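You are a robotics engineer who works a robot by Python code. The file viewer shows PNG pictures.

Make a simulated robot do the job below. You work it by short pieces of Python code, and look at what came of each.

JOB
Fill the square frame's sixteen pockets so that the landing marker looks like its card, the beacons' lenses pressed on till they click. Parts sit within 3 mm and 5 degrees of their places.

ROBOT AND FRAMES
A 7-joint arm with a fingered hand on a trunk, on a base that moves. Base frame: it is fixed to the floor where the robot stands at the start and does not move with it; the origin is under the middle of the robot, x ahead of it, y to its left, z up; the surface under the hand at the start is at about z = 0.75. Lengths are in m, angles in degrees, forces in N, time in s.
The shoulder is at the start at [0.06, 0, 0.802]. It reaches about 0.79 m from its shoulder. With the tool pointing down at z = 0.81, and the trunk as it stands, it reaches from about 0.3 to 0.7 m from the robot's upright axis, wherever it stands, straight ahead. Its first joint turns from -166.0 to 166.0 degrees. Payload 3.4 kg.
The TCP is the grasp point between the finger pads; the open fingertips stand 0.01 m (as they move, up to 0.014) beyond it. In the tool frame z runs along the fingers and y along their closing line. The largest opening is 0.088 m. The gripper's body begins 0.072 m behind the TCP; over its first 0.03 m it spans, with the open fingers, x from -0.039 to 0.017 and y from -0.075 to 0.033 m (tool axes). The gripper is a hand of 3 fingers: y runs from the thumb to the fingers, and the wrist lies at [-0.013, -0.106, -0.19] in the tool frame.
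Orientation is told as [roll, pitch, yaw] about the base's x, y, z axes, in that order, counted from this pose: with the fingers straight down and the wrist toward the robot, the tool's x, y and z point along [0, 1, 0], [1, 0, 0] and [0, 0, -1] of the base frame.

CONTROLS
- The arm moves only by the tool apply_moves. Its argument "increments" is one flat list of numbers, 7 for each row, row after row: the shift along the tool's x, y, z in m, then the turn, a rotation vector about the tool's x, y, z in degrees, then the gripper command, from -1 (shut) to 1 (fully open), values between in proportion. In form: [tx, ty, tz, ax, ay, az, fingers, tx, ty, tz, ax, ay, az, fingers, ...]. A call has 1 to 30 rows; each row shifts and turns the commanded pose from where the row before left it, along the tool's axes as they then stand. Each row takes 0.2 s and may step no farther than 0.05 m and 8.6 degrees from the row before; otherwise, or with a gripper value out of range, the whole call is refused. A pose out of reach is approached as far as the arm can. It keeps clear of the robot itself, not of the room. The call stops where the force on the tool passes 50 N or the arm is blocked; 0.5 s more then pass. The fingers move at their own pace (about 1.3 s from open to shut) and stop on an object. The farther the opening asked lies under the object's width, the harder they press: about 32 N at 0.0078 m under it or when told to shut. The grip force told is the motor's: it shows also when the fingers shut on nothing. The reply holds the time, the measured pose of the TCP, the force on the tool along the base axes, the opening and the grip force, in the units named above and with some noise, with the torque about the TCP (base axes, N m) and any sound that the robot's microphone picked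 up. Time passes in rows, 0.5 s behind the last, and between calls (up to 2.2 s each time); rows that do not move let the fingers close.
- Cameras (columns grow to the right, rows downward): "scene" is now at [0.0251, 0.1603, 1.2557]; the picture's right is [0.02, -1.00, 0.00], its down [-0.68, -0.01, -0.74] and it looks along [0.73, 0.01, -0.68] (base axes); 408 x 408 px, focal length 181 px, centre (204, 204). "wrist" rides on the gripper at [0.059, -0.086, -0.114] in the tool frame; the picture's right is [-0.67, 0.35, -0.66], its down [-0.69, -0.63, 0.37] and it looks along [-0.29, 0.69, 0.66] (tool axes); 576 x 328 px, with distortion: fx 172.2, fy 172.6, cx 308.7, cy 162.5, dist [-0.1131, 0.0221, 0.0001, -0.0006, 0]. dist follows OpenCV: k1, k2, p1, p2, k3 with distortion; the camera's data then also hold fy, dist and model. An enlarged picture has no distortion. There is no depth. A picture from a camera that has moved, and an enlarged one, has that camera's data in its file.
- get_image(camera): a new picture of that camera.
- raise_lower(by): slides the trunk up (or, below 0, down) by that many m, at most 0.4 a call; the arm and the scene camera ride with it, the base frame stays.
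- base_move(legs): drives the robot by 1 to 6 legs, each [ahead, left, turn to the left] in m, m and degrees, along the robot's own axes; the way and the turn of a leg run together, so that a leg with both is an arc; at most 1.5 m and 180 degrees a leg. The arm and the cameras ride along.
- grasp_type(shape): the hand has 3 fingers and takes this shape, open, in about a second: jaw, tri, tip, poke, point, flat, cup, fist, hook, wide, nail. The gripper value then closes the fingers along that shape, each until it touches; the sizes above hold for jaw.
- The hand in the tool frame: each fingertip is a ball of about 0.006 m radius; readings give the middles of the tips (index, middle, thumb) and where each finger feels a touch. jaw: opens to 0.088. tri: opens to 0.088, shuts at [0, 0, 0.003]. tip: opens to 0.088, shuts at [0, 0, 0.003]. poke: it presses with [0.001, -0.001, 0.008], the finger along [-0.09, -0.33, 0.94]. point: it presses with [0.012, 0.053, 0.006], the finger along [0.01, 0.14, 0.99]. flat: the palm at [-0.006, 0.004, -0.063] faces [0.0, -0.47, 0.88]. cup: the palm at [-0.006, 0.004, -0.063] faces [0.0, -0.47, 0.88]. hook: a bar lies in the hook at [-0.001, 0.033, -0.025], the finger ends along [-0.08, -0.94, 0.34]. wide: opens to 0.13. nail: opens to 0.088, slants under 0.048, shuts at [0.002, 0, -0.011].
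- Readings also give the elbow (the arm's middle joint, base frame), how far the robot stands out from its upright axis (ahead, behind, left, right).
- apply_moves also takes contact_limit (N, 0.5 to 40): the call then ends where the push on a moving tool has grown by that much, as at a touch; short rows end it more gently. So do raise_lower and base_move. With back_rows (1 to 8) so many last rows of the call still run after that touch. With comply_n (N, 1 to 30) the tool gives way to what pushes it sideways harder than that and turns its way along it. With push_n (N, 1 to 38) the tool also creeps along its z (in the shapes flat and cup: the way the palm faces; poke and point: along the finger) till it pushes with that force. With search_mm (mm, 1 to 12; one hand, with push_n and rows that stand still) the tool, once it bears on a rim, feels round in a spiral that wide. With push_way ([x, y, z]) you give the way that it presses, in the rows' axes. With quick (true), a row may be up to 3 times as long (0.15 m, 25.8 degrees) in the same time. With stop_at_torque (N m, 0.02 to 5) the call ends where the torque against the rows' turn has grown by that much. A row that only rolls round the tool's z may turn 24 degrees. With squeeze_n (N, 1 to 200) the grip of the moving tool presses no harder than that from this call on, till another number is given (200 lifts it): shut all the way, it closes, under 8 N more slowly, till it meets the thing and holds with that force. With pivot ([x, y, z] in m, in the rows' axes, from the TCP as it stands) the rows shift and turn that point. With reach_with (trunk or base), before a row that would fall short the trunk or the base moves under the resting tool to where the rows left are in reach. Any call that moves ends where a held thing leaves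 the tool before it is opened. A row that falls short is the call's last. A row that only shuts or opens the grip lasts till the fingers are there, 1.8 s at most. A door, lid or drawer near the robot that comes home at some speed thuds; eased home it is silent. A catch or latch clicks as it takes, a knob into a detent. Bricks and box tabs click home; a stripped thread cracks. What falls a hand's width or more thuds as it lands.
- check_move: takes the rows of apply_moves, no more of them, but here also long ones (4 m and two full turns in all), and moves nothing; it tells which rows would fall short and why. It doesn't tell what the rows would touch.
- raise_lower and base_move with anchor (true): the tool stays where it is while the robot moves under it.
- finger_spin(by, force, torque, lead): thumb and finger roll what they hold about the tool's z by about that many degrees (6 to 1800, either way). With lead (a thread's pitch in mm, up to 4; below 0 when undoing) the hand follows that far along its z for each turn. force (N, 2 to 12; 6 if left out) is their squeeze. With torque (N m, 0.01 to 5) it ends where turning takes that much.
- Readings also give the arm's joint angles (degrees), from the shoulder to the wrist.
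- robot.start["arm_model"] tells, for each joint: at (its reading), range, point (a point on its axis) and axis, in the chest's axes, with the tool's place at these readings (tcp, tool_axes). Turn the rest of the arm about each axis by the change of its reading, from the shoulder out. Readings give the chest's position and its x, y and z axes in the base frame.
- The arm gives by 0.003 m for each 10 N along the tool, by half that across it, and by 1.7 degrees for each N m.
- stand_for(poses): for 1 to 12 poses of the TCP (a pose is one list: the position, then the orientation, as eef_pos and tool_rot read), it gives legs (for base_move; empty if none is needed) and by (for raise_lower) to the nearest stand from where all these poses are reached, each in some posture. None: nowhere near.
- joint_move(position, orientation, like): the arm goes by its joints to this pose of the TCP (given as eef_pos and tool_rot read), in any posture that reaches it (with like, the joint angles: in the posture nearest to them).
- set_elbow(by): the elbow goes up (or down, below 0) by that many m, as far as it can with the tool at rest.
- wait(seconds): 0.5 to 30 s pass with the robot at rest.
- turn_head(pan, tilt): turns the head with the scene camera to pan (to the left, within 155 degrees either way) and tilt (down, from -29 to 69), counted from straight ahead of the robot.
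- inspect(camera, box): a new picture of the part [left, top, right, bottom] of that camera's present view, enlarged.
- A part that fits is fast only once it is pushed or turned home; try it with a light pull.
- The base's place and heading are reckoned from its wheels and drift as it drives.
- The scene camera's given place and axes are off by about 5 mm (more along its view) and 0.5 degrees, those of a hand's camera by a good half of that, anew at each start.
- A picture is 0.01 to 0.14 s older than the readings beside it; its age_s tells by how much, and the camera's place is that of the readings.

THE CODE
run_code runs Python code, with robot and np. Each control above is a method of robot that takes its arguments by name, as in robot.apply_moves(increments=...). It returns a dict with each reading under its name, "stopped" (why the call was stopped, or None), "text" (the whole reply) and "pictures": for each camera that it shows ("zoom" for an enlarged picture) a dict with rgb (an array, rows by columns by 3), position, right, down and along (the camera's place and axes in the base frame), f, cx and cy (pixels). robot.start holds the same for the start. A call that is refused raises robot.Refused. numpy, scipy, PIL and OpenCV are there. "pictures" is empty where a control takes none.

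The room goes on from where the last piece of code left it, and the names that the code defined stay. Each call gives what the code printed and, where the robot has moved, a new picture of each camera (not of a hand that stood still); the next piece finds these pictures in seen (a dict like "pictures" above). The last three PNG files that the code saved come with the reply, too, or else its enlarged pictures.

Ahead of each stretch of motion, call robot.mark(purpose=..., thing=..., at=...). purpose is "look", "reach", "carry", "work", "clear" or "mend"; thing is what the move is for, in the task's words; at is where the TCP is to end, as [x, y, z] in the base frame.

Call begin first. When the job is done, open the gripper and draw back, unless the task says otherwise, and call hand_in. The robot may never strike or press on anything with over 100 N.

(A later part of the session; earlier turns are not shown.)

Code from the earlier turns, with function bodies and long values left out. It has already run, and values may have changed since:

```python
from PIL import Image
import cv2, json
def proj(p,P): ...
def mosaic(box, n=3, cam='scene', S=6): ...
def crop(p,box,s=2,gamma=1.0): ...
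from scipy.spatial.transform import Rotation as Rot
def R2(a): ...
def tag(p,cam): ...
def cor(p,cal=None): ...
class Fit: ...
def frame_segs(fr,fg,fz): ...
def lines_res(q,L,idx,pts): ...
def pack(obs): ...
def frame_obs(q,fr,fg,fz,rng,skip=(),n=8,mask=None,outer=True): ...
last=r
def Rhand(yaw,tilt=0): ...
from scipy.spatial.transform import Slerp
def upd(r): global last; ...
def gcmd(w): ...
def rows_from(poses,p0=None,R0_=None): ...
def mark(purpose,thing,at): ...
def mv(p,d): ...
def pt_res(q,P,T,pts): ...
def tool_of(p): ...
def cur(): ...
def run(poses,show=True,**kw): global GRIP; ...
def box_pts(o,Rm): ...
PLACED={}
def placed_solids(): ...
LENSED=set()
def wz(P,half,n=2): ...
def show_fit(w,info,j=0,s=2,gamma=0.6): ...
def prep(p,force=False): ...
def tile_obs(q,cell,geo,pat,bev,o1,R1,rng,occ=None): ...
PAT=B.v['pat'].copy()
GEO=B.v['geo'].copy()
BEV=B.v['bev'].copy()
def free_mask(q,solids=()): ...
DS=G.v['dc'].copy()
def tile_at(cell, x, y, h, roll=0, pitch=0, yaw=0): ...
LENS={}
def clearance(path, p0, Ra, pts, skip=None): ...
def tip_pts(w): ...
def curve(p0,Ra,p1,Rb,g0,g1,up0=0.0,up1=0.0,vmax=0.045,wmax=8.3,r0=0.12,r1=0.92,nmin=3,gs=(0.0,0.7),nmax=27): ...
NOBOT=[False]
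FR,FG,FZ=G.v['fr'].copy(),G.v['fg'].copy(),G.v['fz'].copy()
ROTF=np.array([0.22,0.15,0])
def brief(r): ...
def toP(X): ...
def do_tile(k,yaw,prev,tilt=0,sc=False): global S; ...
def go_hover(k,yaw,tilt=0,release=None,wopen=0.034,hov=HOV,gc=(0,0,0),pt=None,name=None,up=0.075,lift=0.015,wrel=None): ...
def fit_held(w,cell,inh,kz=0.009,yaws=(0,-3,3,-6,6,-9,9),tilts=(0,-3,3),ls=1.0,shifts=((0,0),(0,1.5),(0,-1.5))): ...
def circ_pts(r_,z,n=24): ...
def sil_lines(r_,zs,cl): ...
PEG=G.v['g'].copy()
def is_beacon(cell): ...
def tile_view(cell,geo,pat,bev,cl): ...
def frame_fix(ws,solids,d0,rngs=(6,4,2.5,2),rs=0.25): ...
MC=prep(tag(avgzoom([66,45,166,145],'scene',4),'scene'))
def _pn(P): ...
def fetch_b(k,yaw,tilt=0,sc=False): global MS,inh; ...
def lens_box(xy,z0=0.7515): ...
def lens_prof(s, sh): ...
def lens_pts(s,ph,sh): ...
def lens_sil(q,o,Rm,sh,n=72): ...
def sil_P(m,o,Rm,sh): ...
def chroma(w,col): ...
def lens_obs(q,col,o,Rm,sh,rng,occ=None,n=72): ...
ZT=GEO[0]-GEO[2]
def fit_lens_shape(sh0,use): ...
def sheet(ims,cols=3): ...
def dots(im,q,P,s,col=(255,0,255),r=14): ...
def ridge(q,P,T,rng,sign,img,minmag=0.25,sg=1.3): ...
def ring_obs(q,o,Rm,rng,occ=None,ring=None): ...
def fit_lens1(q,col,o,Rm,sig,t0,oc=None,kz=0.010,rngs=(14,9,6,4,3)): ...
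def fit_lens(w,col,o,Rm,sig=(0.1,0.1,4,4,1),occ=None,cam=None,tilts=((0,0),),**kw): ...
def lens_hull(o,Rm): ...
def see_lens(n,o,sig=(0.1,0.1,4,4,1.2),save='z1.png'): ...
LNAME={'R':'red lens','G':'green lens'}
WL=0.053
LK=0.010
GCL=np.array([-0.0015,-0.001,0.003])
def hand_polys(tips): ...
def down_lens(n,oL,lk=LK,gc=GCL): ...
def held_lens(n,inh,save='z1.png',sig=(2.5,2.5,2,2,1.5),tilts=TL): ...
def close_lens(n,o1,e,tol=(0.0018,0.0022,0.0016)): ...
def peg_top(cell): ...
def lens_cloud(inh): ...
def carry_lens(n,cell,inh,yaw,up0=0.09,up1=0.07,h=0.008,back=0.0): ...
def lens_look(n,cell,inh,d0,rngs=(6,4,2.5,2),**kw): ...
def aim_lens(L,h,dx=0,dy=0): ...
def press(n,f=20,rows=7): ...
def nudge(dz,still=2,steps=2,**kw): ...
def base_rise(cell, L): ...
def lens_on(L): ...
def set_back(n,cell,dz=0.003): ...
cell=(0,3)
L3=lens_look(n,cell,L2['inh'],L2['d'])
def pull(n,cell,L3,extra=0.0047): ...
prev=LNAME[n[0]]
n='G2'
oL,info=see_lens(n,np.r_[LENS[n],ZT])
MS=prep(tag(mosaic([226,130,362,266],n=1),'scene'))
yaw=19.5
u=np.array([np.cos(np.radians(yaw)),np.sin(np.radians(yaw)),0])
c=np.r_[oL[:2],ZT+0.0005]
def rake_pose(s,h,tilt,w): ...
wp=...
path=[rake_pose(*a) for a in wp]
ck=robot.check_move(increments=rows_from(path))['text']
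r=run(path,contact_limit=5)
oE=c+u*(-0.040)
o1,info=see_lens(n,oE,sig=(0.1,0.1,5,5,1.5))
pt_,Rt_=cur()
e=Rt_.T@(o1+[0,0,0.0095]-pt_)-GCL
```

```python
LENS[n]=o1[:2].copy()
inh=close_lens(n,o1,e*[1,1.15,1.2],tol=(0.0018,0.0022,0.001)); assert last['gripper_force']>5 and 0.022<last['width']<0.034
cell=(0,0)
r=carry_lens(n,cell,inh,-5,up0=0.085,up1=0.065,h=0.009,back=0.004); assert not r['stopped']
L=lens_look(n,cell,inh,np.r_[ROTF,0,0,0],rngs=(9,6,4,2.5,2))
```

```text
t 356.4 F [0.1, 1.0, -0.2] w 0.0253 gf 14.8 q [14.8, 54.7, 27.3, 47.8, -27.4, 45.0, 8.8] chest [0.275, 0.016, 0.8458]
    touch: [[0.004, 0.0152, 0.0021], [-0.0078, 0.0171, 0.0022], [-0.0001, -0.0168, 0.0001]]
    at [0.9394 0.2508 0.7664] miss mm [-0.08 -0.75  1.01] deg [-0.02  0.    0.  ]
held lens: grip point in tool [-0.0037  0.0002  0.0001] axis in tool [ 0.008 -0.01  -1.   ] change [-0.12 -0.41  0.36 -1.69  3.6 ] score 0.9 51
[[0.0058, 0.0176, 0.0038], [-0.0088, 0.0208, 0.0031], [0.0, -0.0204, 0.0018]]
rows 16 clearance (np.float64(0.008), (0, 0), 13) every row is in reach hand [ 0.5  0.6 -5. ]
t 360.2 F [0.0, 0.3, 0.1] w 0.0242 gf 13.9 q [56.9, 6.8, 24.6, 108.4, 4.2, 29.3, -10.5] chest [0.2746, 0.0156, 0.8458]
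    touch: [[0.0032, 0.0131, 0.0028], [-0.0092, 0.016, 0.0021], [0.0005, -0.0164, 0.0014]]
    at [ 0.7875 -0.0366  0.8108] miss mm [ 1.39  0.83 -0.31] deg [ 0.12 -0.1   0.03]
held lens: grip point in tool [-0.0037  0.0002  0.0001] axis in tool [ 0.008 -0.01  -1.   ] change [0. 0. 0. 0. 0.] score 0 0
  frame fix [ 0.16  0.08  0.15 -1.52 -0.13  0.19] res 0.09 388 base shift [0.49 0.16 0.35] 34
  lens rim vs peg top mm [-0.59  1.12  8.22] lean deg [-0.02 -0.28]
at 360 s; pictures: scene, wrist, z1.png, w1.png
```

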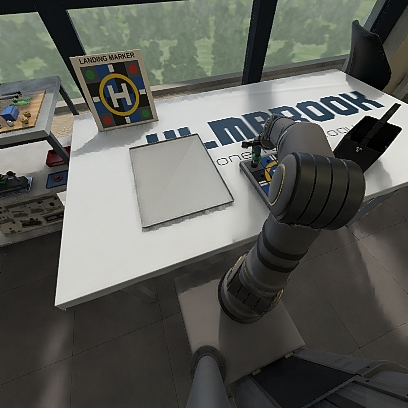

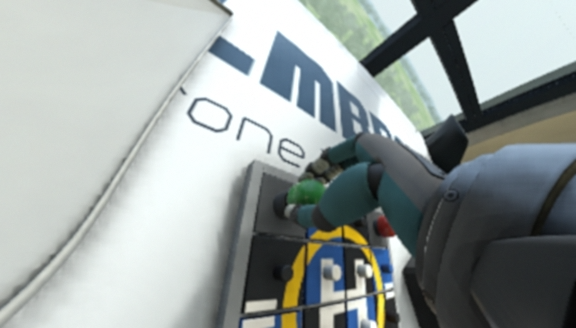

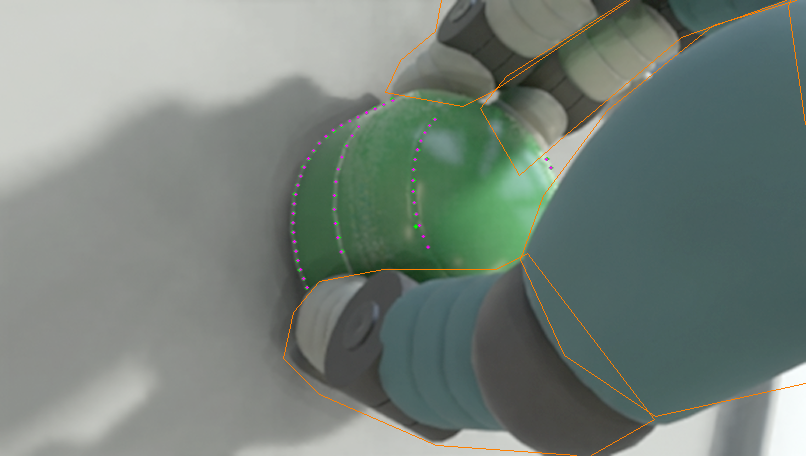

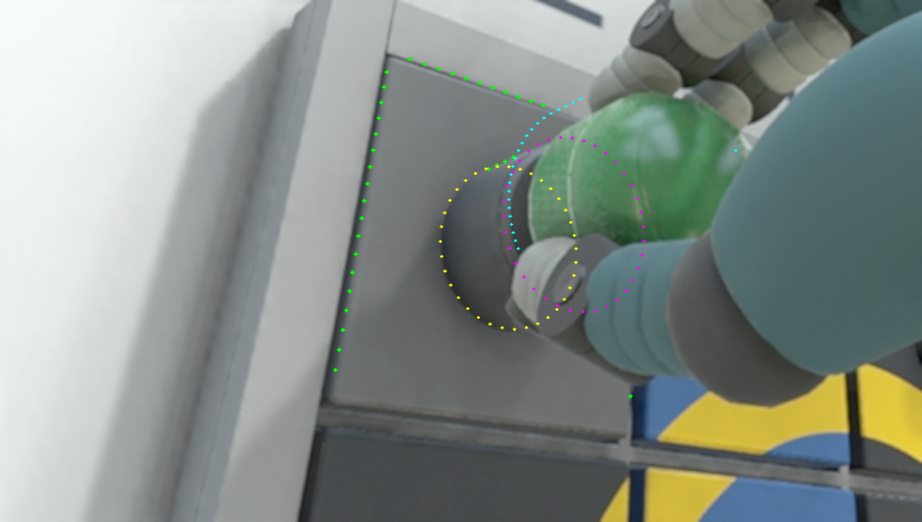

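```python
pt_,Rt_=cur(); o,Rm=pt_+Rt_@inh[0],Rt_@inh[1]; w=wz(lens_hull(o,Rm),16,4); pt_,Rt_=tool_of(w); q=cor(w); res=[]
piv=o+Rm@[0,0,LK]
for ax in (-20,-10,0,10):
  for ay in (-25,-15,-5,5,15,25):
    for sx in (-3,0):
        Q=Rot.from_rotvec(Rt_@np.radians([ax,ay,0])).as_matrix(); o0=piv+Rt_@[sx/1000,0,0]+Q@(o-piv)
        o1_,R1_,inf=fit_lens1(q,'G',o0,Q@Rm,(6,6,3,3,2.5),(0,0),rngs=(24,14,9,6,5,4,3)); new=(Rt_.T@(o1_-pt_),Rt_.T@R1_)
        res.append((inf['score'],inf['n'],ax,ay,sx,new,inf))
res.sort(key=lambda t:-t[0]*min(t[1],55))
for s_,nn_,ax,ay,sx,new,inf in res[:10]: print(round(s_,2),nn_,ax,ay,sx,(new[0]+new[1]@[0,0,LK]).round(4),new[1][:,2].round(3),inf['sd'].round(2))
Image.fromarray(show_fit(w,res[0][6],0,2.2)).save('a.png'); Image.fromarray(crop(w,[0,0,576,326],2.2,0.7)).save('b.png'); print(last['fingertips'],last['touch'])
```

```text
0.87 45 0 -5 -3 [-0.0074  0.0007 -0.0007] [ 0.022  0.026 -0.999] [0.56 0.54 0.77 0.57 1.28]
0.85 45 0 5 0 [-0.0067 -0.0004 -0.0024] [ 0.03   0.015 -0.999] [0.36 0.47 0.5  0.35 0.78]
0.85 44 -10 5 0 [-0.0072  0.0004 -0.0011] [ 0.017  0.013 -1.   ] [0.59 0.53 0.82 0.6  1.35]
0.84 44 0 5 -3 [-0.0075  0.0009 -0.0004] [ 0.016  0.025 -1.   ] [0.58 0.54 0.8  0.58 1.32]
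0.84 42 10 -5 -3 [-0.0066 -0.0003 -0.0024] [ 0.04   0.046 -0.998] [0.34 0.58 0.44 0.31 0.67]
0.85 41 10 -5 0 [-0.0072  0.0006 -0.0009] [ 0.029  0.053 -0.998] [0.58 0.63 0.76 0.56 1.27]
0.73 42 -10 5 -3 [-0.0065 -0.0009 -0.003 ] [ 0.012 -0.016 -1.   ] [0.35 0.45 0.45 0.3  0.66]
0.61 34 0 -15 0 [-0.0067  0.0027  0.0003] [ 0.222 -0.034 -0.975] [0.29 0.5  0.46 0.32 0.67]
0.61 33 0 -15 -3 [-0.0068  0.0027  0.0003] [ 0.222 -0.034 -0.974] [0.3  0.49 0.46 0.32 0.67]
0.57 35 0 -5 0 [-0.0074  0.0009 -0.0006] [ 0.047  0.004 -0.999] [0.56 0.76 0.93 0.65 1.46]
[[0.0055, 0.0155, 0.0032], [-0.0099, 0.0198, 0.0032], [0.0008, -0.02, 0.0024]] [[0.0032, 0.0131, 0.0028], [-0.0092, 0.016, 0.0021], [0.0005, -0.0164, 0.0014]]
at 360 s; pictures: a.png, b.png
```

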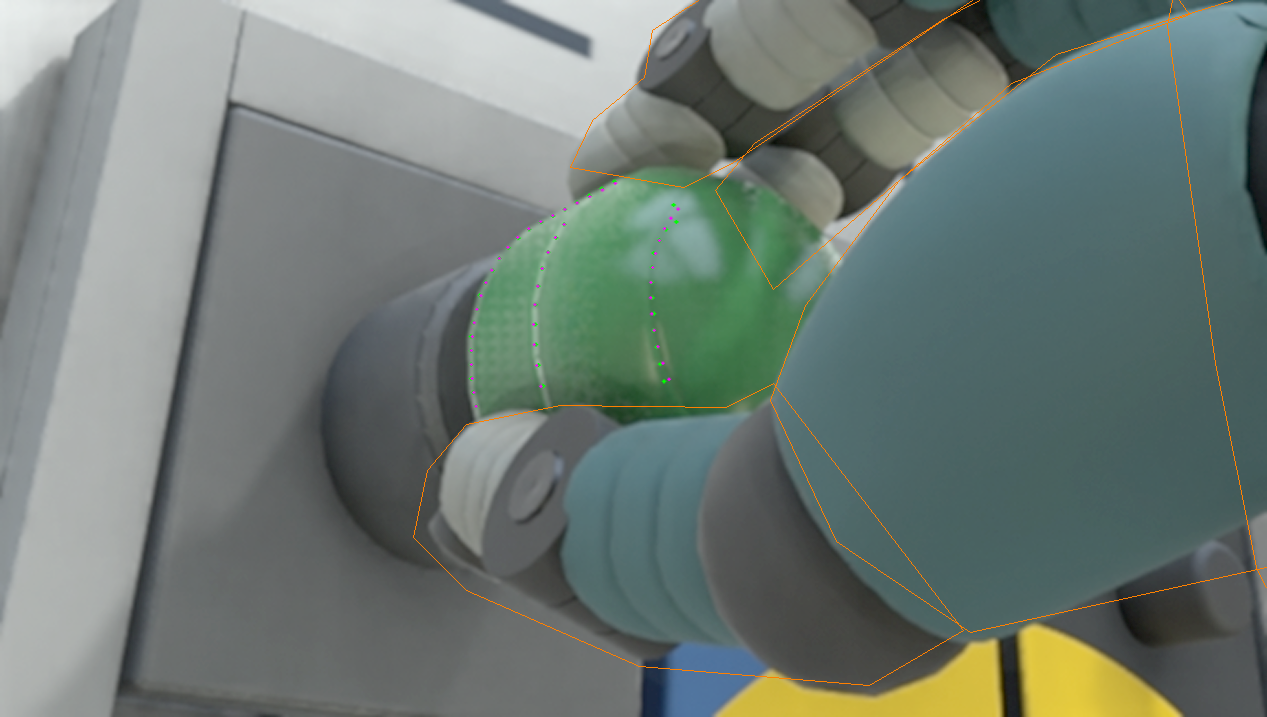

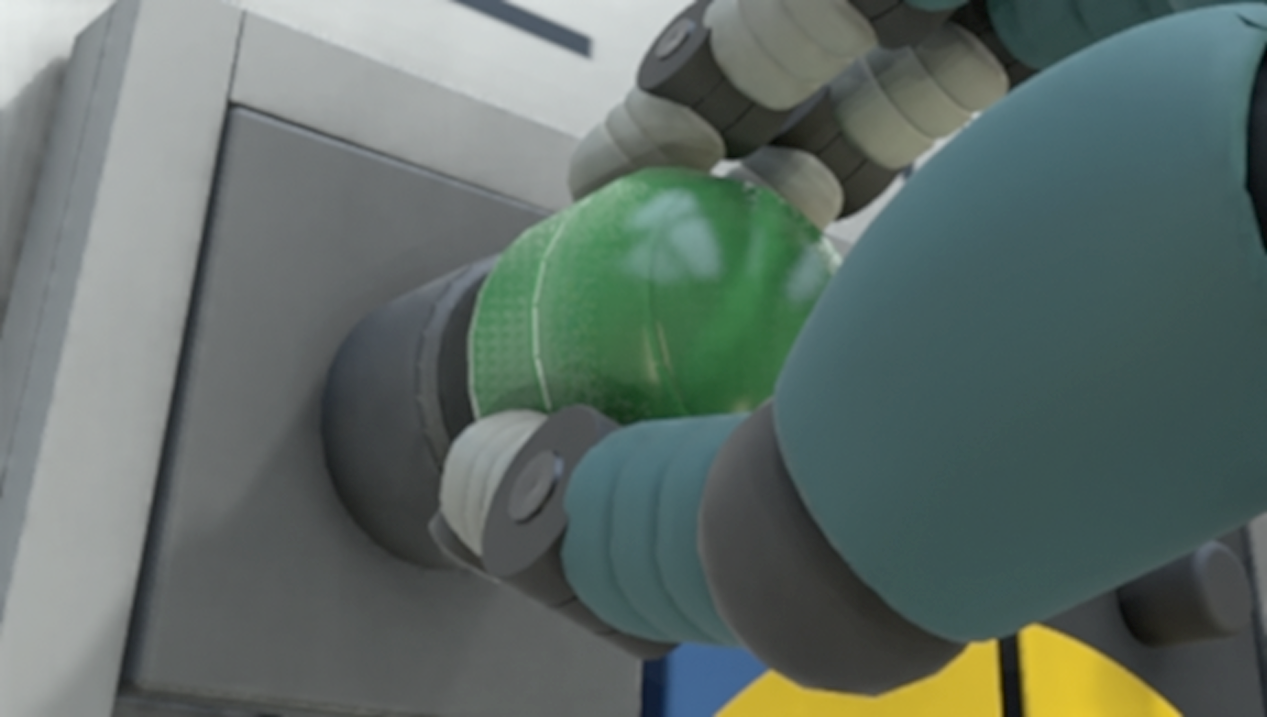

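```python
def held_lens(n,inh,save='z1.png',sig=(2.5,2.5,2,2,1.5),tilts=None):
    pt_,Rt_=cur(); o,Rm=pt_+Rt_@inh[0],Rt_@inh[1]; w=wz(lens_hull(o,Rm),16,4); pt_,Rt_=tool_of(w); o,Rm=pt_+Rt_@inh[0],Rt_@inh[1]; q=cor(w); best=None
    tips=np.array(last['fingertips'])
    for sx in (0,-1.5,1.5,-3,3):
        for sz in (0,-1.5,1.5):
            o1,R1,info=fit_lens1(q,n[0],o+Rt_@[sx/1000,0,sz/1000],Rm,sig,(0,0),rngs=(20,12,8,6,4,3)); new=(Rt_.T@(o1-pt_),Rt_.T@R1); g=new[0]+new[1]@[0,0,LK]
            dd=np.linalg.norm(tips[:,:2]-g[:2],axis=1)*1000; val=info['score']*min(info['n']/48,1)-0.012*(dd[2]-dd[:2].mean())**2
            if best is None or val>best[0]: best=(val,new,info,g,dd)
    val,new,info,g,dd=best
    print('held lens: grip point in tool',g.round(4),'axis in tool',new[1][:,2].round(3),'score',round(info['score'],2),info['n'],'to tips',dd.round(1))
    if save: Image.fromarray(show_fit(w,info,0,1.4)).save(save)
    return new,w,info
L=lens_look(n,cell,res[1][5],L['d']); assert L['info']['score']>0.75 and abs((L['inh'][0]+L['inh'][1]@[0,0,LK])[0]+0.007)<0.001
path=[(*aim_lens(L,h),-1.0) for h in (max(L['e'][2]-3,5),3.5)]
mark('carry',LNAME[n[0]],path[-1][0]); r=run(path,squeeze_n=6)
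L=lens_look(n,cell,L['inh'],L['d'])
```

```text
held lens: grip point in tool [-0.0065 -0.0007 -0.003 ] axis in tool [ 0.035  0.024 -0.999] score 0.88 44 to tips [20.2 20.8 20.6]
  frame fix [ 0.16  0.05  0.15 -1.61 -0.15  0.18] res 0.07 401 base shift [0.46 0.1  0.45] 39
  lens rim vs peg top mm [-2.03 -1.78 11.21] lean deg [1.99 1.1 ]
t 361.2 F [0.1, -0.2, -0.5] w 0.0255 gf 4.4 q [57.8, 6.8, 25.2, 110.6, 8.1, 25.7, -13.5] chest [0.2746, 0.0156, 0.8458]
    touch: [[0.003, 0.0124, 0.0022], [-0.009, 0.0166, 0.0029], [-0.0021, -0.0161, 0.0023]]
    at [ 0.7873 -0.0341  0.8033] miss mm [-2.02  0.88  0.03] deg [0.08 0.23 0.07]
held lens: grip point in tool [-0.0072 -0.0008 -0.0022] axis in tool [ 0.02   0.043 -0.999] score 0.84 47 to tips [20.5 20.7 20.6]
  frame fix [ 0.15  0.    0.07  0.24  0.31 -0.44] res 0.1 342 base shift [0.42 0.2  0.35] 33
  lens rim vs peg top mm [-0.39  0.6   2.29] lean deg [ 1.19 -1.04]
at 361 s; pictures: scene, wrist, w1.png
```

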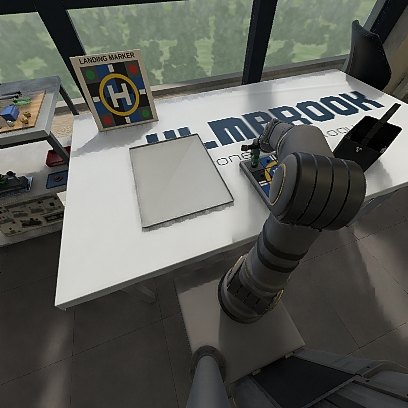

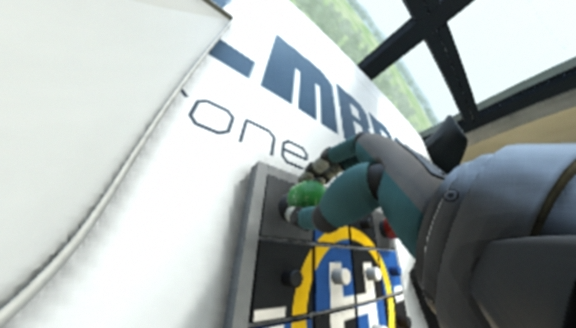

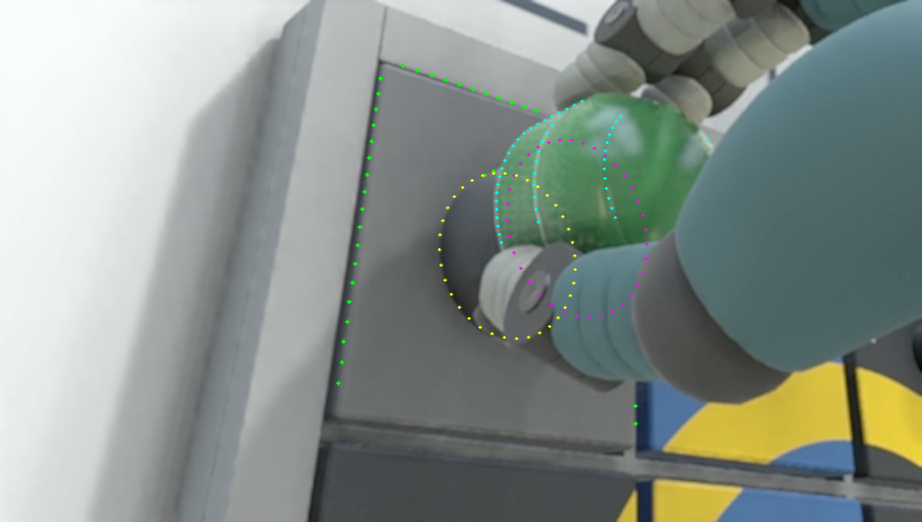

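```python
path=[(*aim_lens(L,h,0,0.5),-1.0) for h in (0,-2.5,-5.2,-7.8)]
mark('carry',LNAME[n[0]],path[-1][0]); r=run(path,contact_limit=4)
L2=lens_look(n,cell,L['inh'],L['d'])
```

```text
t 362.3 F [-0.7, 0.6, 0.1] w 0.0265 gf 4.0 q [57.3, 6.8, 25.1, 112.8, 7.1, 22.0, -13.1] chest [0.2746, 0.0156, 0.8458]
    touch: [[0.0023, 0.0124, 0.0017], [-0.0089, 0.016, 0.0025], [-0.0012, -0.0153, 0.002]]
    at [ 0.787  -0.0338  0.7931] miss mm [-0.52  0.32 -0.01] deg [-0.09 -0.06  0.01]
held lens: grip point in tool [-0.0067 -0.0009 -0.0026] axis in tool [ 0.039  0.051 -0.998] score 0.88 45 to tips [20.3 21.  21.7]
  frame fix [0.11 0.04 0.1  0.58 0.   1.43] res 0.09 324 base shift [0.09 0.38 0.13] 31
  lens rim vs peg top mm [-0.13  0.5  -5.33] lean deg [0.56 1.2 ]
at 362 s; pictures: scene, wrist, w1.png
```

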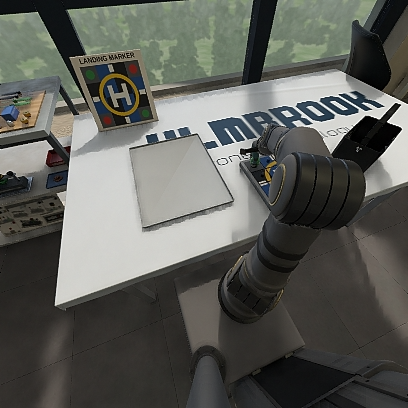

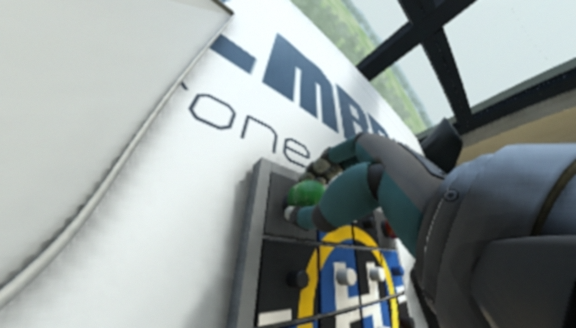

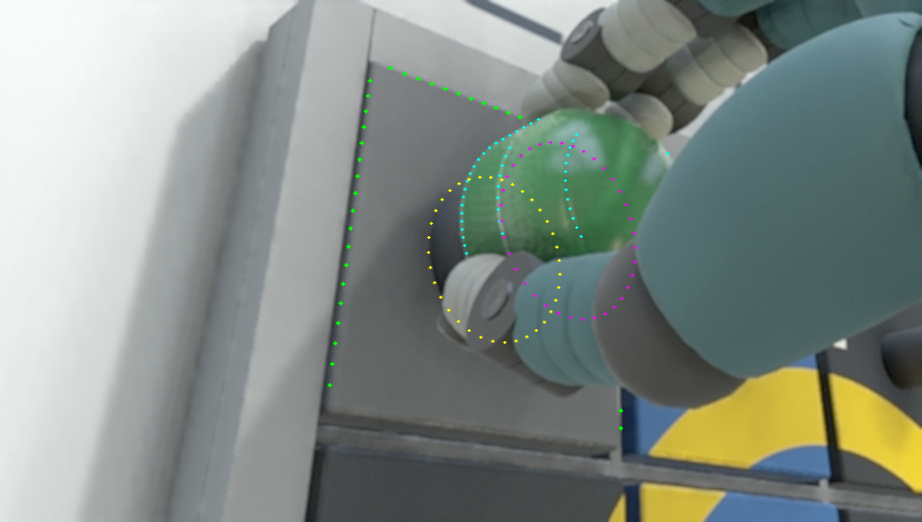

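```python
Rg=Rhand(-5,0); gp=L2['pg']+[0,0,-0.008+LK]; tpf=gp-Rg@np.array([-0.0003,-0.001,0.0025])
p0,Ra=cur(); A=Ra@L2['Rt'].T; tp=p0+A@(tpf-L2['pt']); tR=A@Rg; print((tp-p0).round(4))
g=gcmd(0.046); mark('mend',LNAME[n[0]],tp); sl=Slerp([0,1],Rot.from_matrix([Ra,tR]))
r=run([(p0,Ra,g),(p0+(tp-p0)*0.55,sl(0.55).as_matrix(),g),(tp,tR,g)])
pt_,Rt_=cur(); o0=p0+A@(L2['pg']+[0,0,-0.008]-L2['pt']); o1,info=see_lens(n,o0,sig=(1,1,2,2,2)); e=Rt_.T@(o1+[0,0,LK]-pt_)-[-0.0003,-0.001,0.0025]; print('off by',(e*1000).round(2))
assert np.abs(e).max()<0.004
inh=close_lens(n,o1,e,tol=(0.0015,0.002,0.002))
```

```text
[-0.0006 -0.0072  0.0023]
t 364.5 F [-0.3, 0.0, -0.4] w 0.044 gf 0.0 q [55.7, 8.1, 23.4, 110.2, 2.3, 25.3, -9.3] chest [0.2746, 0.0156, 0.8458]
    at [ 0.7883 -0.0405  0.7957] miss mm [1.85 0.46 0.34] deg [-0.19 -0.2  -0.27]
lens [ 0.7866 -0.0404  0.7855] change [-0.67  0.19  1.18  0.88  2.64] score 0.84 92 grip point in tool [-0.0001 -0.0017  0.0002]
off by [ 0.21 -0.72 -2.31]
t 366.1 F [-0.3, -0.5, 0.3] w 0.0288 gf 13.9 q [55.8, 8.1, 23.4, 109.9, 2.4, 25.6, -9.5] chest [0.2746, 0.0156, 0.8458]
    touch: [[0.0038, 0.0144, 0.0035], [-0.008, 0.013, 0.0007], [-0.0001, -0.0208, 0.0029]]
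    at [ 0.7884 -0.0419  0.7963] miss mm [ 0.11 -1.44 -0.98] deg [ 0.03 -0.05  0.01]
held lens: grip point in tool [ 0.0003 -0.0038  0.002 ] axis in tool [ 0.006  0.005 -1.   ] score 0.84 65 to tips [21.5 23.1 21.5]
[[0.0044, 0.0174, 0.0034], [-0.0087, 0.0175, 0.0036], [0.0, -0.0253, 0.0021]]
at 366 s; pictures: scene, wrist, z1.png
```

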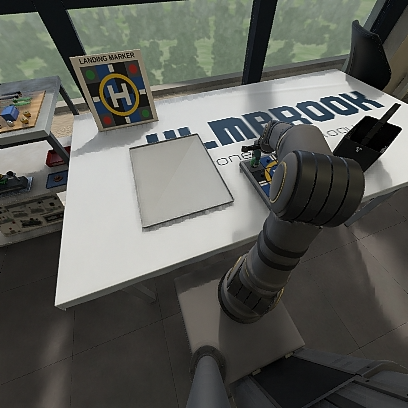

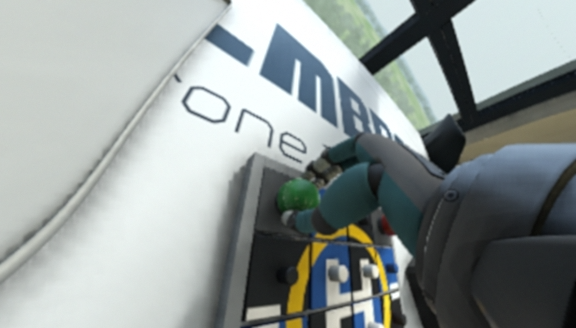

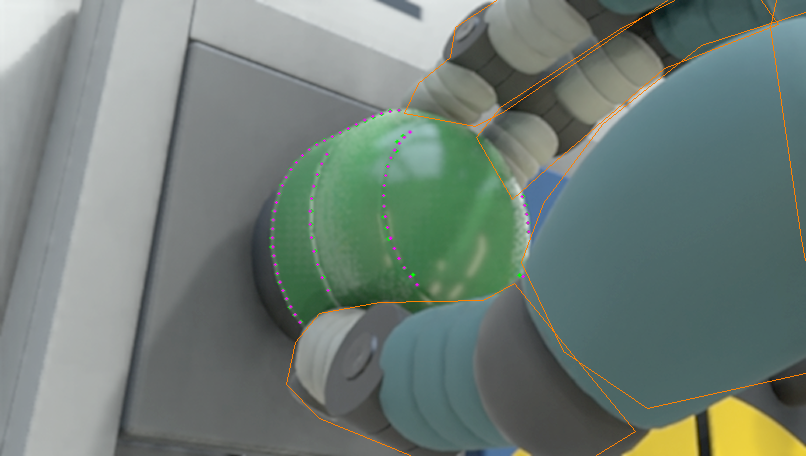

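```python
L2=lens_look(n,cell,inh,L2['d'])
r=press(n,rows=8)
L3=lens_look(n,cell,L2['inh'],L2['d'])
```

```text
held lens: grip point in tool [ 0.0003 -0.0038  0.002 ] axis in tool [ 0.008  0.005 -1.   ] score 0.87 66 to tips [21.6 23.1 21.5]
  frame fix [ 0.15  0.04  0.14 -0.05  0.17 -0.04] res 0.08 354 base shift [0.37 0.53 0.08] 30
  lens rim vs peg top mm [-1.63 -0.05 -8.  ] lean deg [0.09 0.52]
t: 367.8
eef_pos: [0.7874, -0.0407, 0.7924]
tool_rot: [-0.4, -0.8, -5.4]
wrist_force: [-1.5, 1.1, 19.6]
mean force: [-0.41, 0.73, 14.54]
torque: [0.0, 0.04, 0.03]
width: 0.0247
gripper_force: 20.3
fingertips: [[0.0055, 0.0157, 0.0028], [-0.0083, 0.0154, 0.0038], [0.0, -0.0232, 0.0022]]
touch: [[0.0029, 0.0139, 0.0034], [-0.0071, 0.0124, 0.002], [-0.0011, -0.0203, 0.0017]]
joint angles: [55.5, 8.6, 23.2, 110.6, 2.1, 24.1, -9.2]
heard: snap
moved mm [-0.47  0.54 -4.49] None
held lens: grip point in tool [-0.0007 -0.0031 -0.0014] axis in tool [ 0.002  0.014 -1.   ] score 0.89 56 to tips [19.8 20.  20.1]
  frame fix [ 0.16  0.06  0.2   0.38  0.1  -0.33] res 0.1 327 base shift [0.37 0.44 0.1 ] 30
  lens rim vs peg top mm [-1.12 -0.35 -9.49] lean deg [0.12 0.25]
at 368 s; pictures: scene, wrist, w1.png
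```

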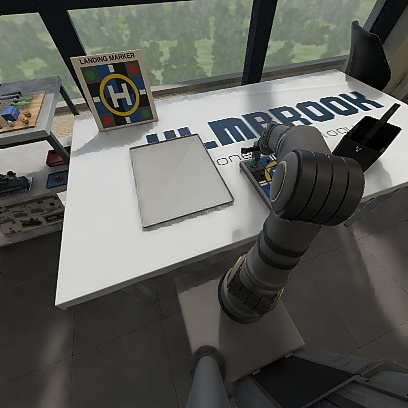

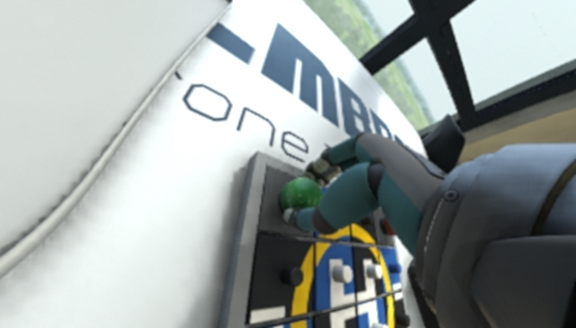

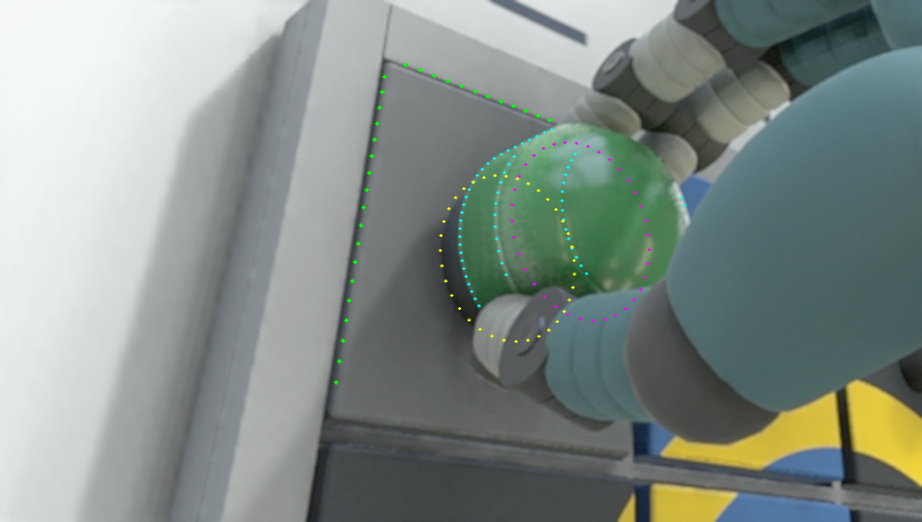

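```python
L4=pull(n,cell,L3)
```

```text
t 369.3 F [1.1, 0.4, 0.7] w 0.0242 gf 20.5 q [55.5, 8.0, 23.1, 110.1, 2.6, 25.4, -9.5] chest [0.2744, 0.0168, 0.8456]
    mean force: [0.96, 0.43, -0.11]
    touch: [[0.0036, 0.0145, 0.0027], [-0.0074, 0.0125, 0.0014], [-0.0004, -0.0198, 0.001]]
moved mm [1.26 0.27 3.98] []
held lens: grip point in tool [-0.0005 -0.0033 -0.0004] axis in tool [ 0.014  0.013 -1.   ] score 0.89 56 to tips [19.9 20.3 19.9]
  frame fix [ 0.2  -0.04  0.1  -0.96 -0.11 -0.41] res 0.07 342 base shift [ 0.64 -0.44  0.31] 30
  lens rim vs peg top mm [-1.63  0.64 -6.63] lean deg [0.54 0.79]
base shift candidates [(np.float64(0.98), array([-0.03, -0.21,  1.33])), (np.float64(0.98), array([-0.07, -0.2 ,  1.39])), (np.float64(0.99), array([-0.13, -0.24,  1.52])), (np.float64(0.99), array([-0.17, -0.22,  1.58]))]
at 369 s; pictures: scene, wrist, w1.png, a.png
```

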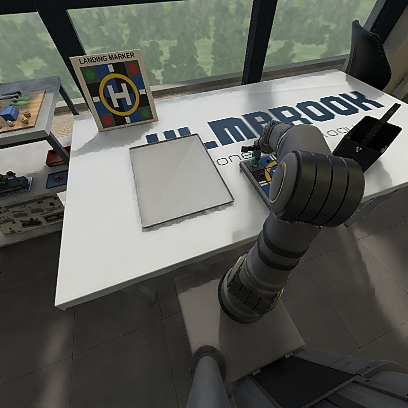

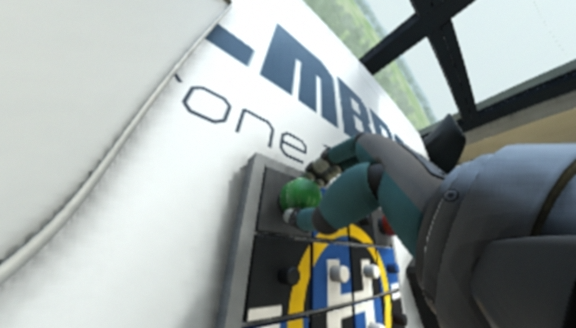

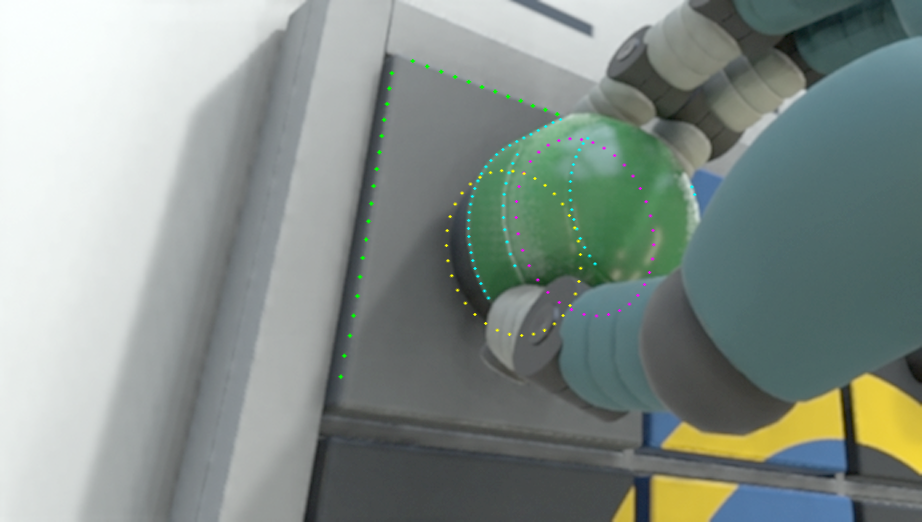

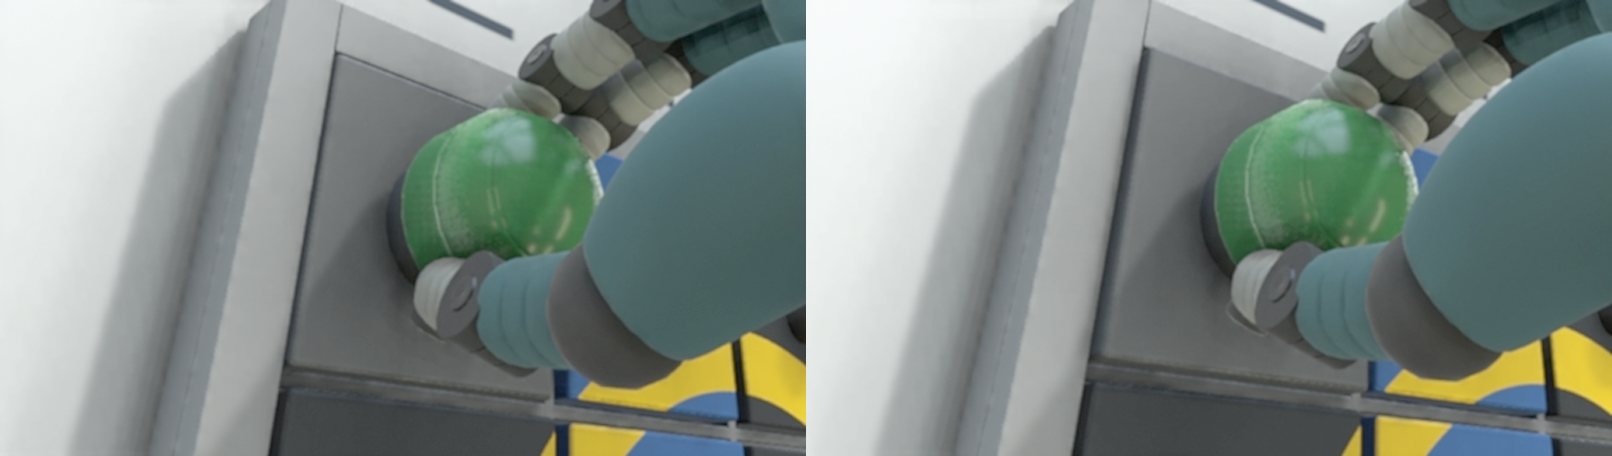

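```python
r=set_back(n,cell,0.0032)
p0,Ra=cur(); gr=gcmd(WL); tp=np.array([0.63,0.30,0.92]); Rg=Rhand(40,0)
lf=[(p0+[0,0,0.009],Ra,gr),(p0+[0,0,0.033],Ra,gr)]
path=lf+curve(lf[-1][0],Ra,tp,Rg,gr,1.0,up0=0.07,gs=(0.1,0.6))
print(clearance(path,p0,Ra,tip_pts(WL)),robot.check_move(increments=rows_from(path,p0,Ra))['text'].split('\n')[0])
mark('clear',LNAME[n[0]],tp); run([(p0,Ra,gr)],show=False); r=run(path); print([l for l in r['text'].split('\n') if 'heard' in l])
MF=prep(tag(mosaic([226,130,362,266],n=4),'scene')); Image.fromarray(crop(MF,[0,0,816,620],1.6,0.7)).save('z2.png')
```

```text
t 370.0 F [1.1, 0.0, 0.3] w 0.0242 gf 20.6 q [55.3, 8.3, 23.1, 110.4, 2.3, 24.9, -9.3] chest [0.2742, 0.0168, 0.8457]
    touch: [[0.0043, 0.0135, 0.0023], [-0.0075, 0.0127, 0.0021], [-0.0009, -0.0197, 0.0016]]
    at [ 0.7884 -0.0417  0.7931] miss mm [-1.13 -0.78  0.48] deg [-0.03 -0.11  0.03]
(np.float64(0.0071), (0, 0), 0) every row is in reach
t 375.4 F [-0.3, 0.2, -0.2] w 0.086 gf 0.0 q [35.2, -17.6, 43.8, 107.0, 22.3, 50.2, -16.7] chest [0.2739, 0.0172, 0.846]
    at [0.6296 0.3025 0.9217] miss mm [-0.38  2.52  1.72] deg [0.24 0.12 0.1 ]
[]
at 375 s; pictures: scene, wrist, z2.png
```

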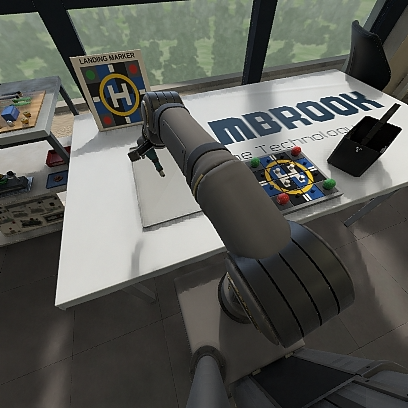

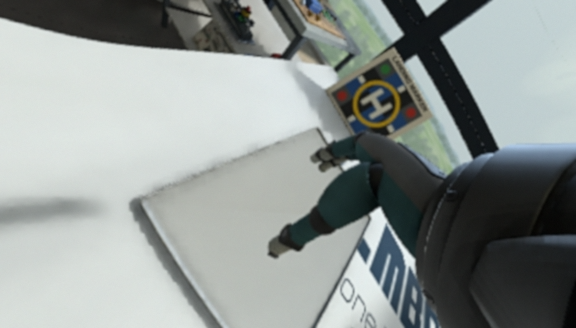

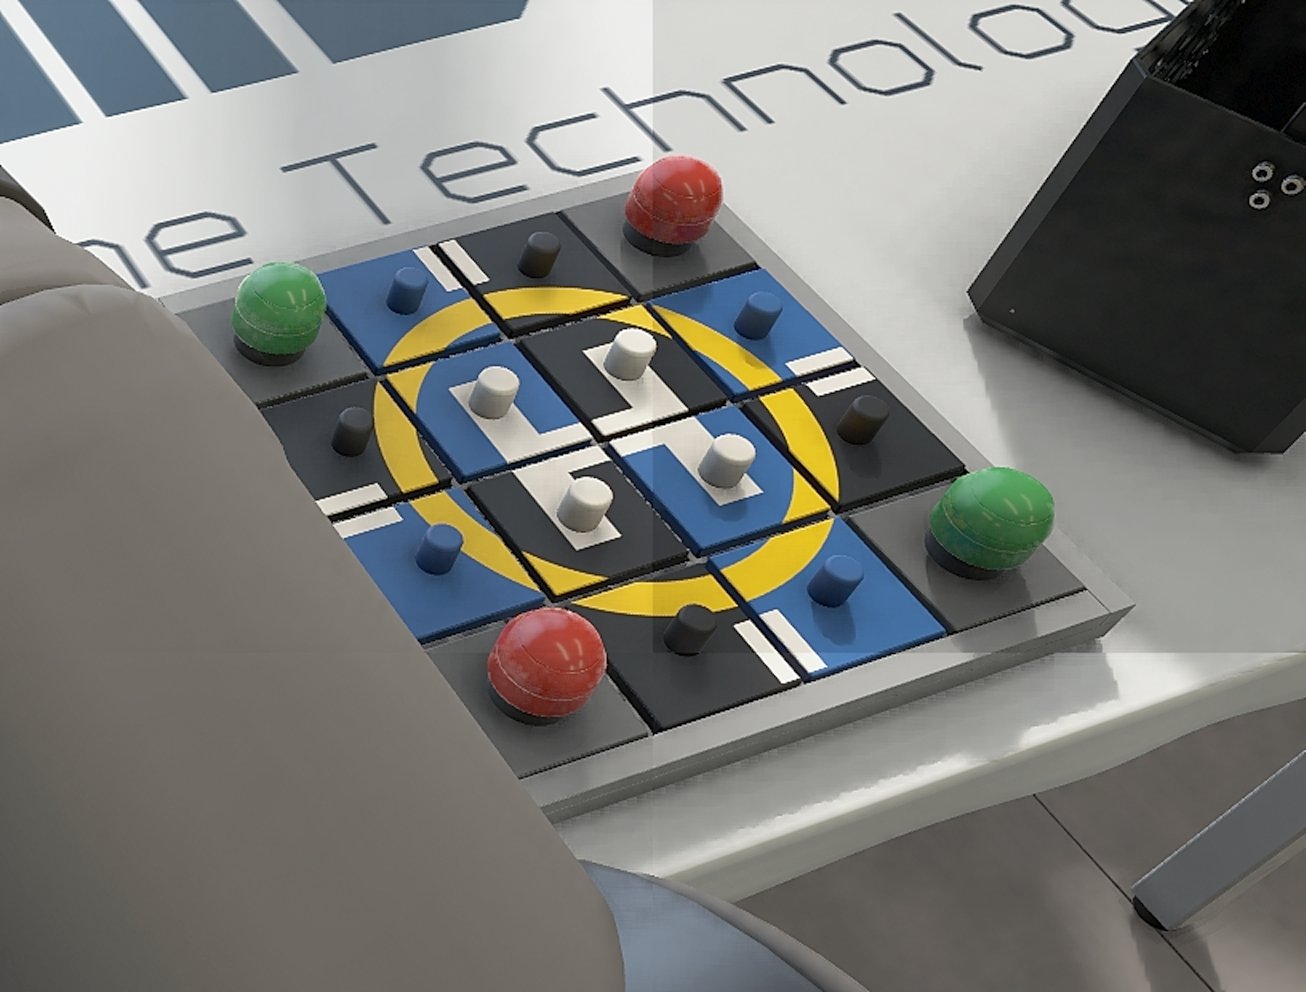

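```python
armpoly=np.array([(0,160),(150,290),(270,410),(560,840),(620,900),(620,1100),(0,1100)])/1.6
def not_arm(pts): return np.array([cv2.pointPolygonTest(armpoly.astype(np.float32),(float(a),float(b)),True)<-4 for a,b in pts],bool)
lh={c:lens_hull(peg_top(c)-[0,0,0.01],np.eye(3)) for c in LENSED}
q0=cor(MF); Ls=frame_segs(FR,FG,FZ)[0]; d=np.r_[DS[:3],-2,0,1.]
cells=[c for c in PLACED if not is_beacon(c)]
for rng in (7,5,3,2):
    qm=mv(q0,d); fm=free_mask(qm,list(lh.values())+placed_solids()[1::2]); oc=lambda p:fm(p)&not_arm(p)
    G=Fit(); G.var('d',d,mean=np.r_[DS[:3],0,0,0],sig=[.3,.3,.3,5,5,5])
    fm2=free_mask(qm,list(lh.values())+placed_solids()); obs=frame_obs(qm,FR,FG,FZ,rng,mask=lambda p:fm2(p)&not_arm(p))
    if obs: i1,p1=pack(obs); G.add(['d'],lambda d,i1=i1,p1=p1:lines_res(mv(q0,d),Ls,i1,p1)/max(rng/4,0.5))
    for c in cells:
        ob=tile_obs(qm,c,GEO,PAT,BEV,*tile_at(c,0,0,0),rng,occ=oc); o_,R_=tile_at(c,0,0,0)
        G.add(['d'],lambda d,ob=ob,o_=o_,R_=R_:ob['wt']*pt_res(mv(q0,d),ob['P'][ob['I']]@R_.T+o_,ob['T'][ob['I']]@R_.T,ob['pts'])/max(rng/3,1))
    G.solve(4); d=G.v['d']
print('camera fix',d.round(2),np.median(np.abs(G.r)).round(2),len(G.r)); qm=mv(q0,d)
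for c in sorted(PLACED):
    o_,R_=tile_at(c,0,0,0); t=np.zeros(6); fm=free_mask(qm,list(lh.values())+[s for s,cc in zip(placed_solids()[1::2],PLACED) if cc!=c]); NOBOT[0]=True
    for rng in (3,2,1.5):
        ps=lambda t:(o_+t[3:]/1000,Rot.from_rotvec(np.radians(t[:3])).as_matrix()@R_)
        ob=tile_obs(qm,c,GEO,PAT,BEV,*ps(t),rng,occ=lambda p:fm(p)&not_arm(p)); G=Fit(); G.var('t',t,mean=np.zeros(6),sig=[1,1,2,0.5,0.5,2])
        G.add(['t'],lambda t,ob=ob:ob['wt']*pt_res(qm,ob['P'][ob['I']]@ps(t)[1].T+ps(t)[0],ob['T'][ob['I']]@ps(t)[1].T,ob['pts'])/0.6); G.solve(3); t=G.v['t']
    NOBOT[0]=False; print(c,'deg',t[:3].round(1),'mm',t[3:].round(1),'n',len(ob['I']),'/',ob['tot'])
for c,col in (((0,0),'G'),((0,3),'R'),((3,0),'R'),((3,3),'G')):
    o_=tile_at(c,0,0,0)[0]+[0,0,PEG[1]-0.010]; o1,R1,inf=fit_lens1(qm,col,o_,np.eye(3),(2,2,0.4,0.4,3),(0,0),rngs=(7,5,3,2)); print('lens',c,col,inf['d'].round(2),round(inf['score'],2))
N=640; g=(np.arange(N)+0.5)/N-0.5; X=np.stack(np.meshgrid(-g,-g,indexing='ij'),-1)*0.29; Pw=np.concatenate([X@R2(FR[2]).T+FR[:2],np.full((N,N,1),FZ[0]+GEO[2])],-1)
uv=(proj(qm,Pw)-0.5).astype(np.float32); top=cv2.remap(MF['rgb'],uv[...,0],uv[...,1],cv2.INTER_CUBIC)
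m_=N*(0.5-0.1286/0.29); Hc=cv2.getPerspectiveTransform(np.float32([(135,224),(702,149),(858,725),(366,820)])/2.4,np.float32([(m_,m_),(N-m_,m_),(N-m_,N-m_),(m_,N-m_)]))
card=cv2.warpPerspective(MC['rgb'],Hc,(N,N),flags=cv2.INTER_CUBIC)
Image.fromarray((255*(np.hstack([card,top])/255.)**0.7).astype(np.uint8)).save('a.png')
```

```text
camera fix [-0.02  0.03  0.01 -0.87  2.08 -0.11] 0.32 1307
(0, 0) deg [-0.5 -0.3  0.5] mm [-0.2 -0.5 -0.3] n 33 / 33
(0, 1) deg [-0.4  0.2 -0.1] mm [ 0.1  0.2 -0.2] n 87 / 87
(0, 2) deg [-0.2  0.1 -0.2] mm [-0.1 -0.2  0. ] n 107 / 107
(0, 3) deg [-0.   0.1  0.2] mm [ 0.1  0.2 -0.6] n 55 / 55
(1, 0) deg [-0.3 -0.6 -0. ] mm [0.1 0.1 0.4] n 82 / 83
(1, 1) deg [ 0.2 -0.8  0.5] mm [-0.2 -0.4  0. ] n 98 / 98
(1, 2) deg [ 0.1 -0.5  0.2] mm [-0.5 -0.5 -0.1] n 90 / 90
(1, 3) deg [ 0.1 -0.3  0.2] mm [ 0.2  0.4 -0.1] n 107 / 107
(2, 0) deg [-0.2 -0.4  0.3] mm [ 0.1  0.4 -0.1] n 65 / 65
(2, 1) deg [-0.9 -0.3 -0.1] mm [0.1 0.5 0. ] n 84 / 84
(2, 2) deg [-0.3 -0.5  0.3] mm [0.2 0.3 0.2] n 88 / 88
(2, 3) deg [ 0.1 -0.  -0. ] mm [-0.   0.   0.1] n 92 / 92
(3, 0) deg [-0.5  0.3  0.1] mm [-0.2 -0.3 -0.1] n 34 / 34
(3, 1) deg [-0.7  0.4 -0.6] mm [-0.2 -0.2 -0.3] n 61 / 62
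(3, 2) deg [-0.1 -0.4  0.1] mm [0.2 0.2 0.2] n 97 / 97
(3, 3) deg [-0.1  0.1  0.1] mm [-0.1 -0.  -0.9] n 56 / 56
lens (0, 0) G [ 0.21  1.75  0.06  0.12 -0.99] 0.94
lens (0, 3) R [ 1.15  1.9   0.3   0.38 -0.86] 0.91
lens (3, 0) R [ 0.28  0.93 -0.07  0.19 -0.99] 0.92
lens (3, 3) G [ 0.41  0.57 -0.14 -0.16 -1.03] 0.9
at 375 s; pictures: a.png
```

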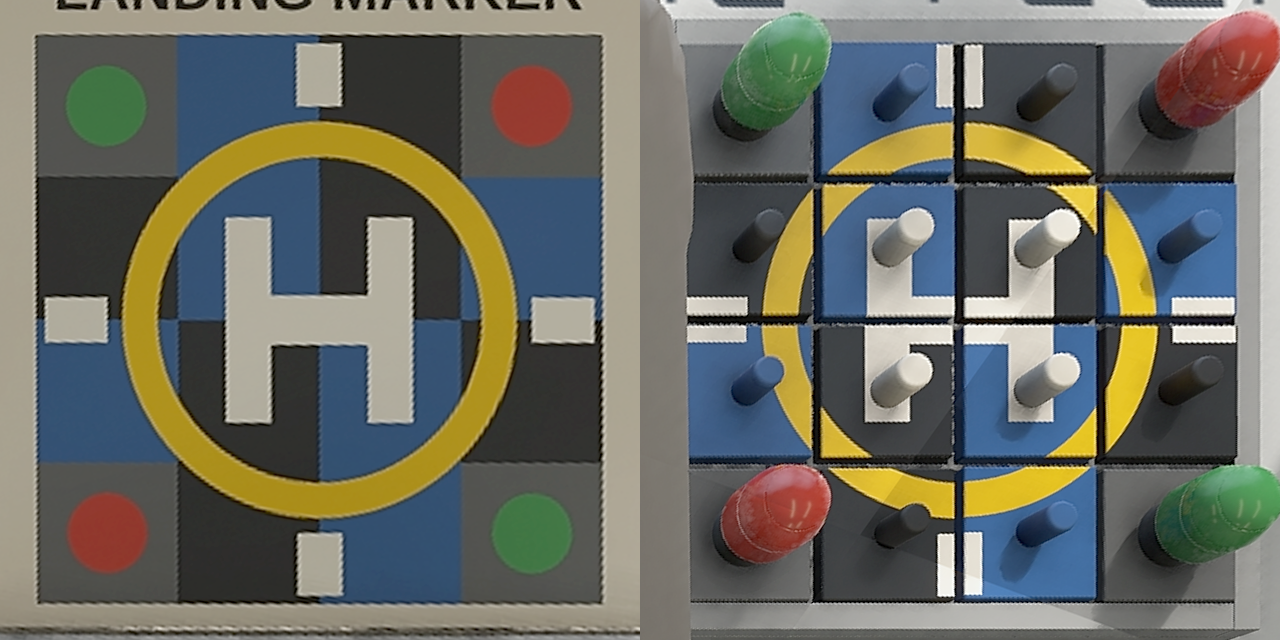

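Request:
hand_in()

```text
Handed in.
```

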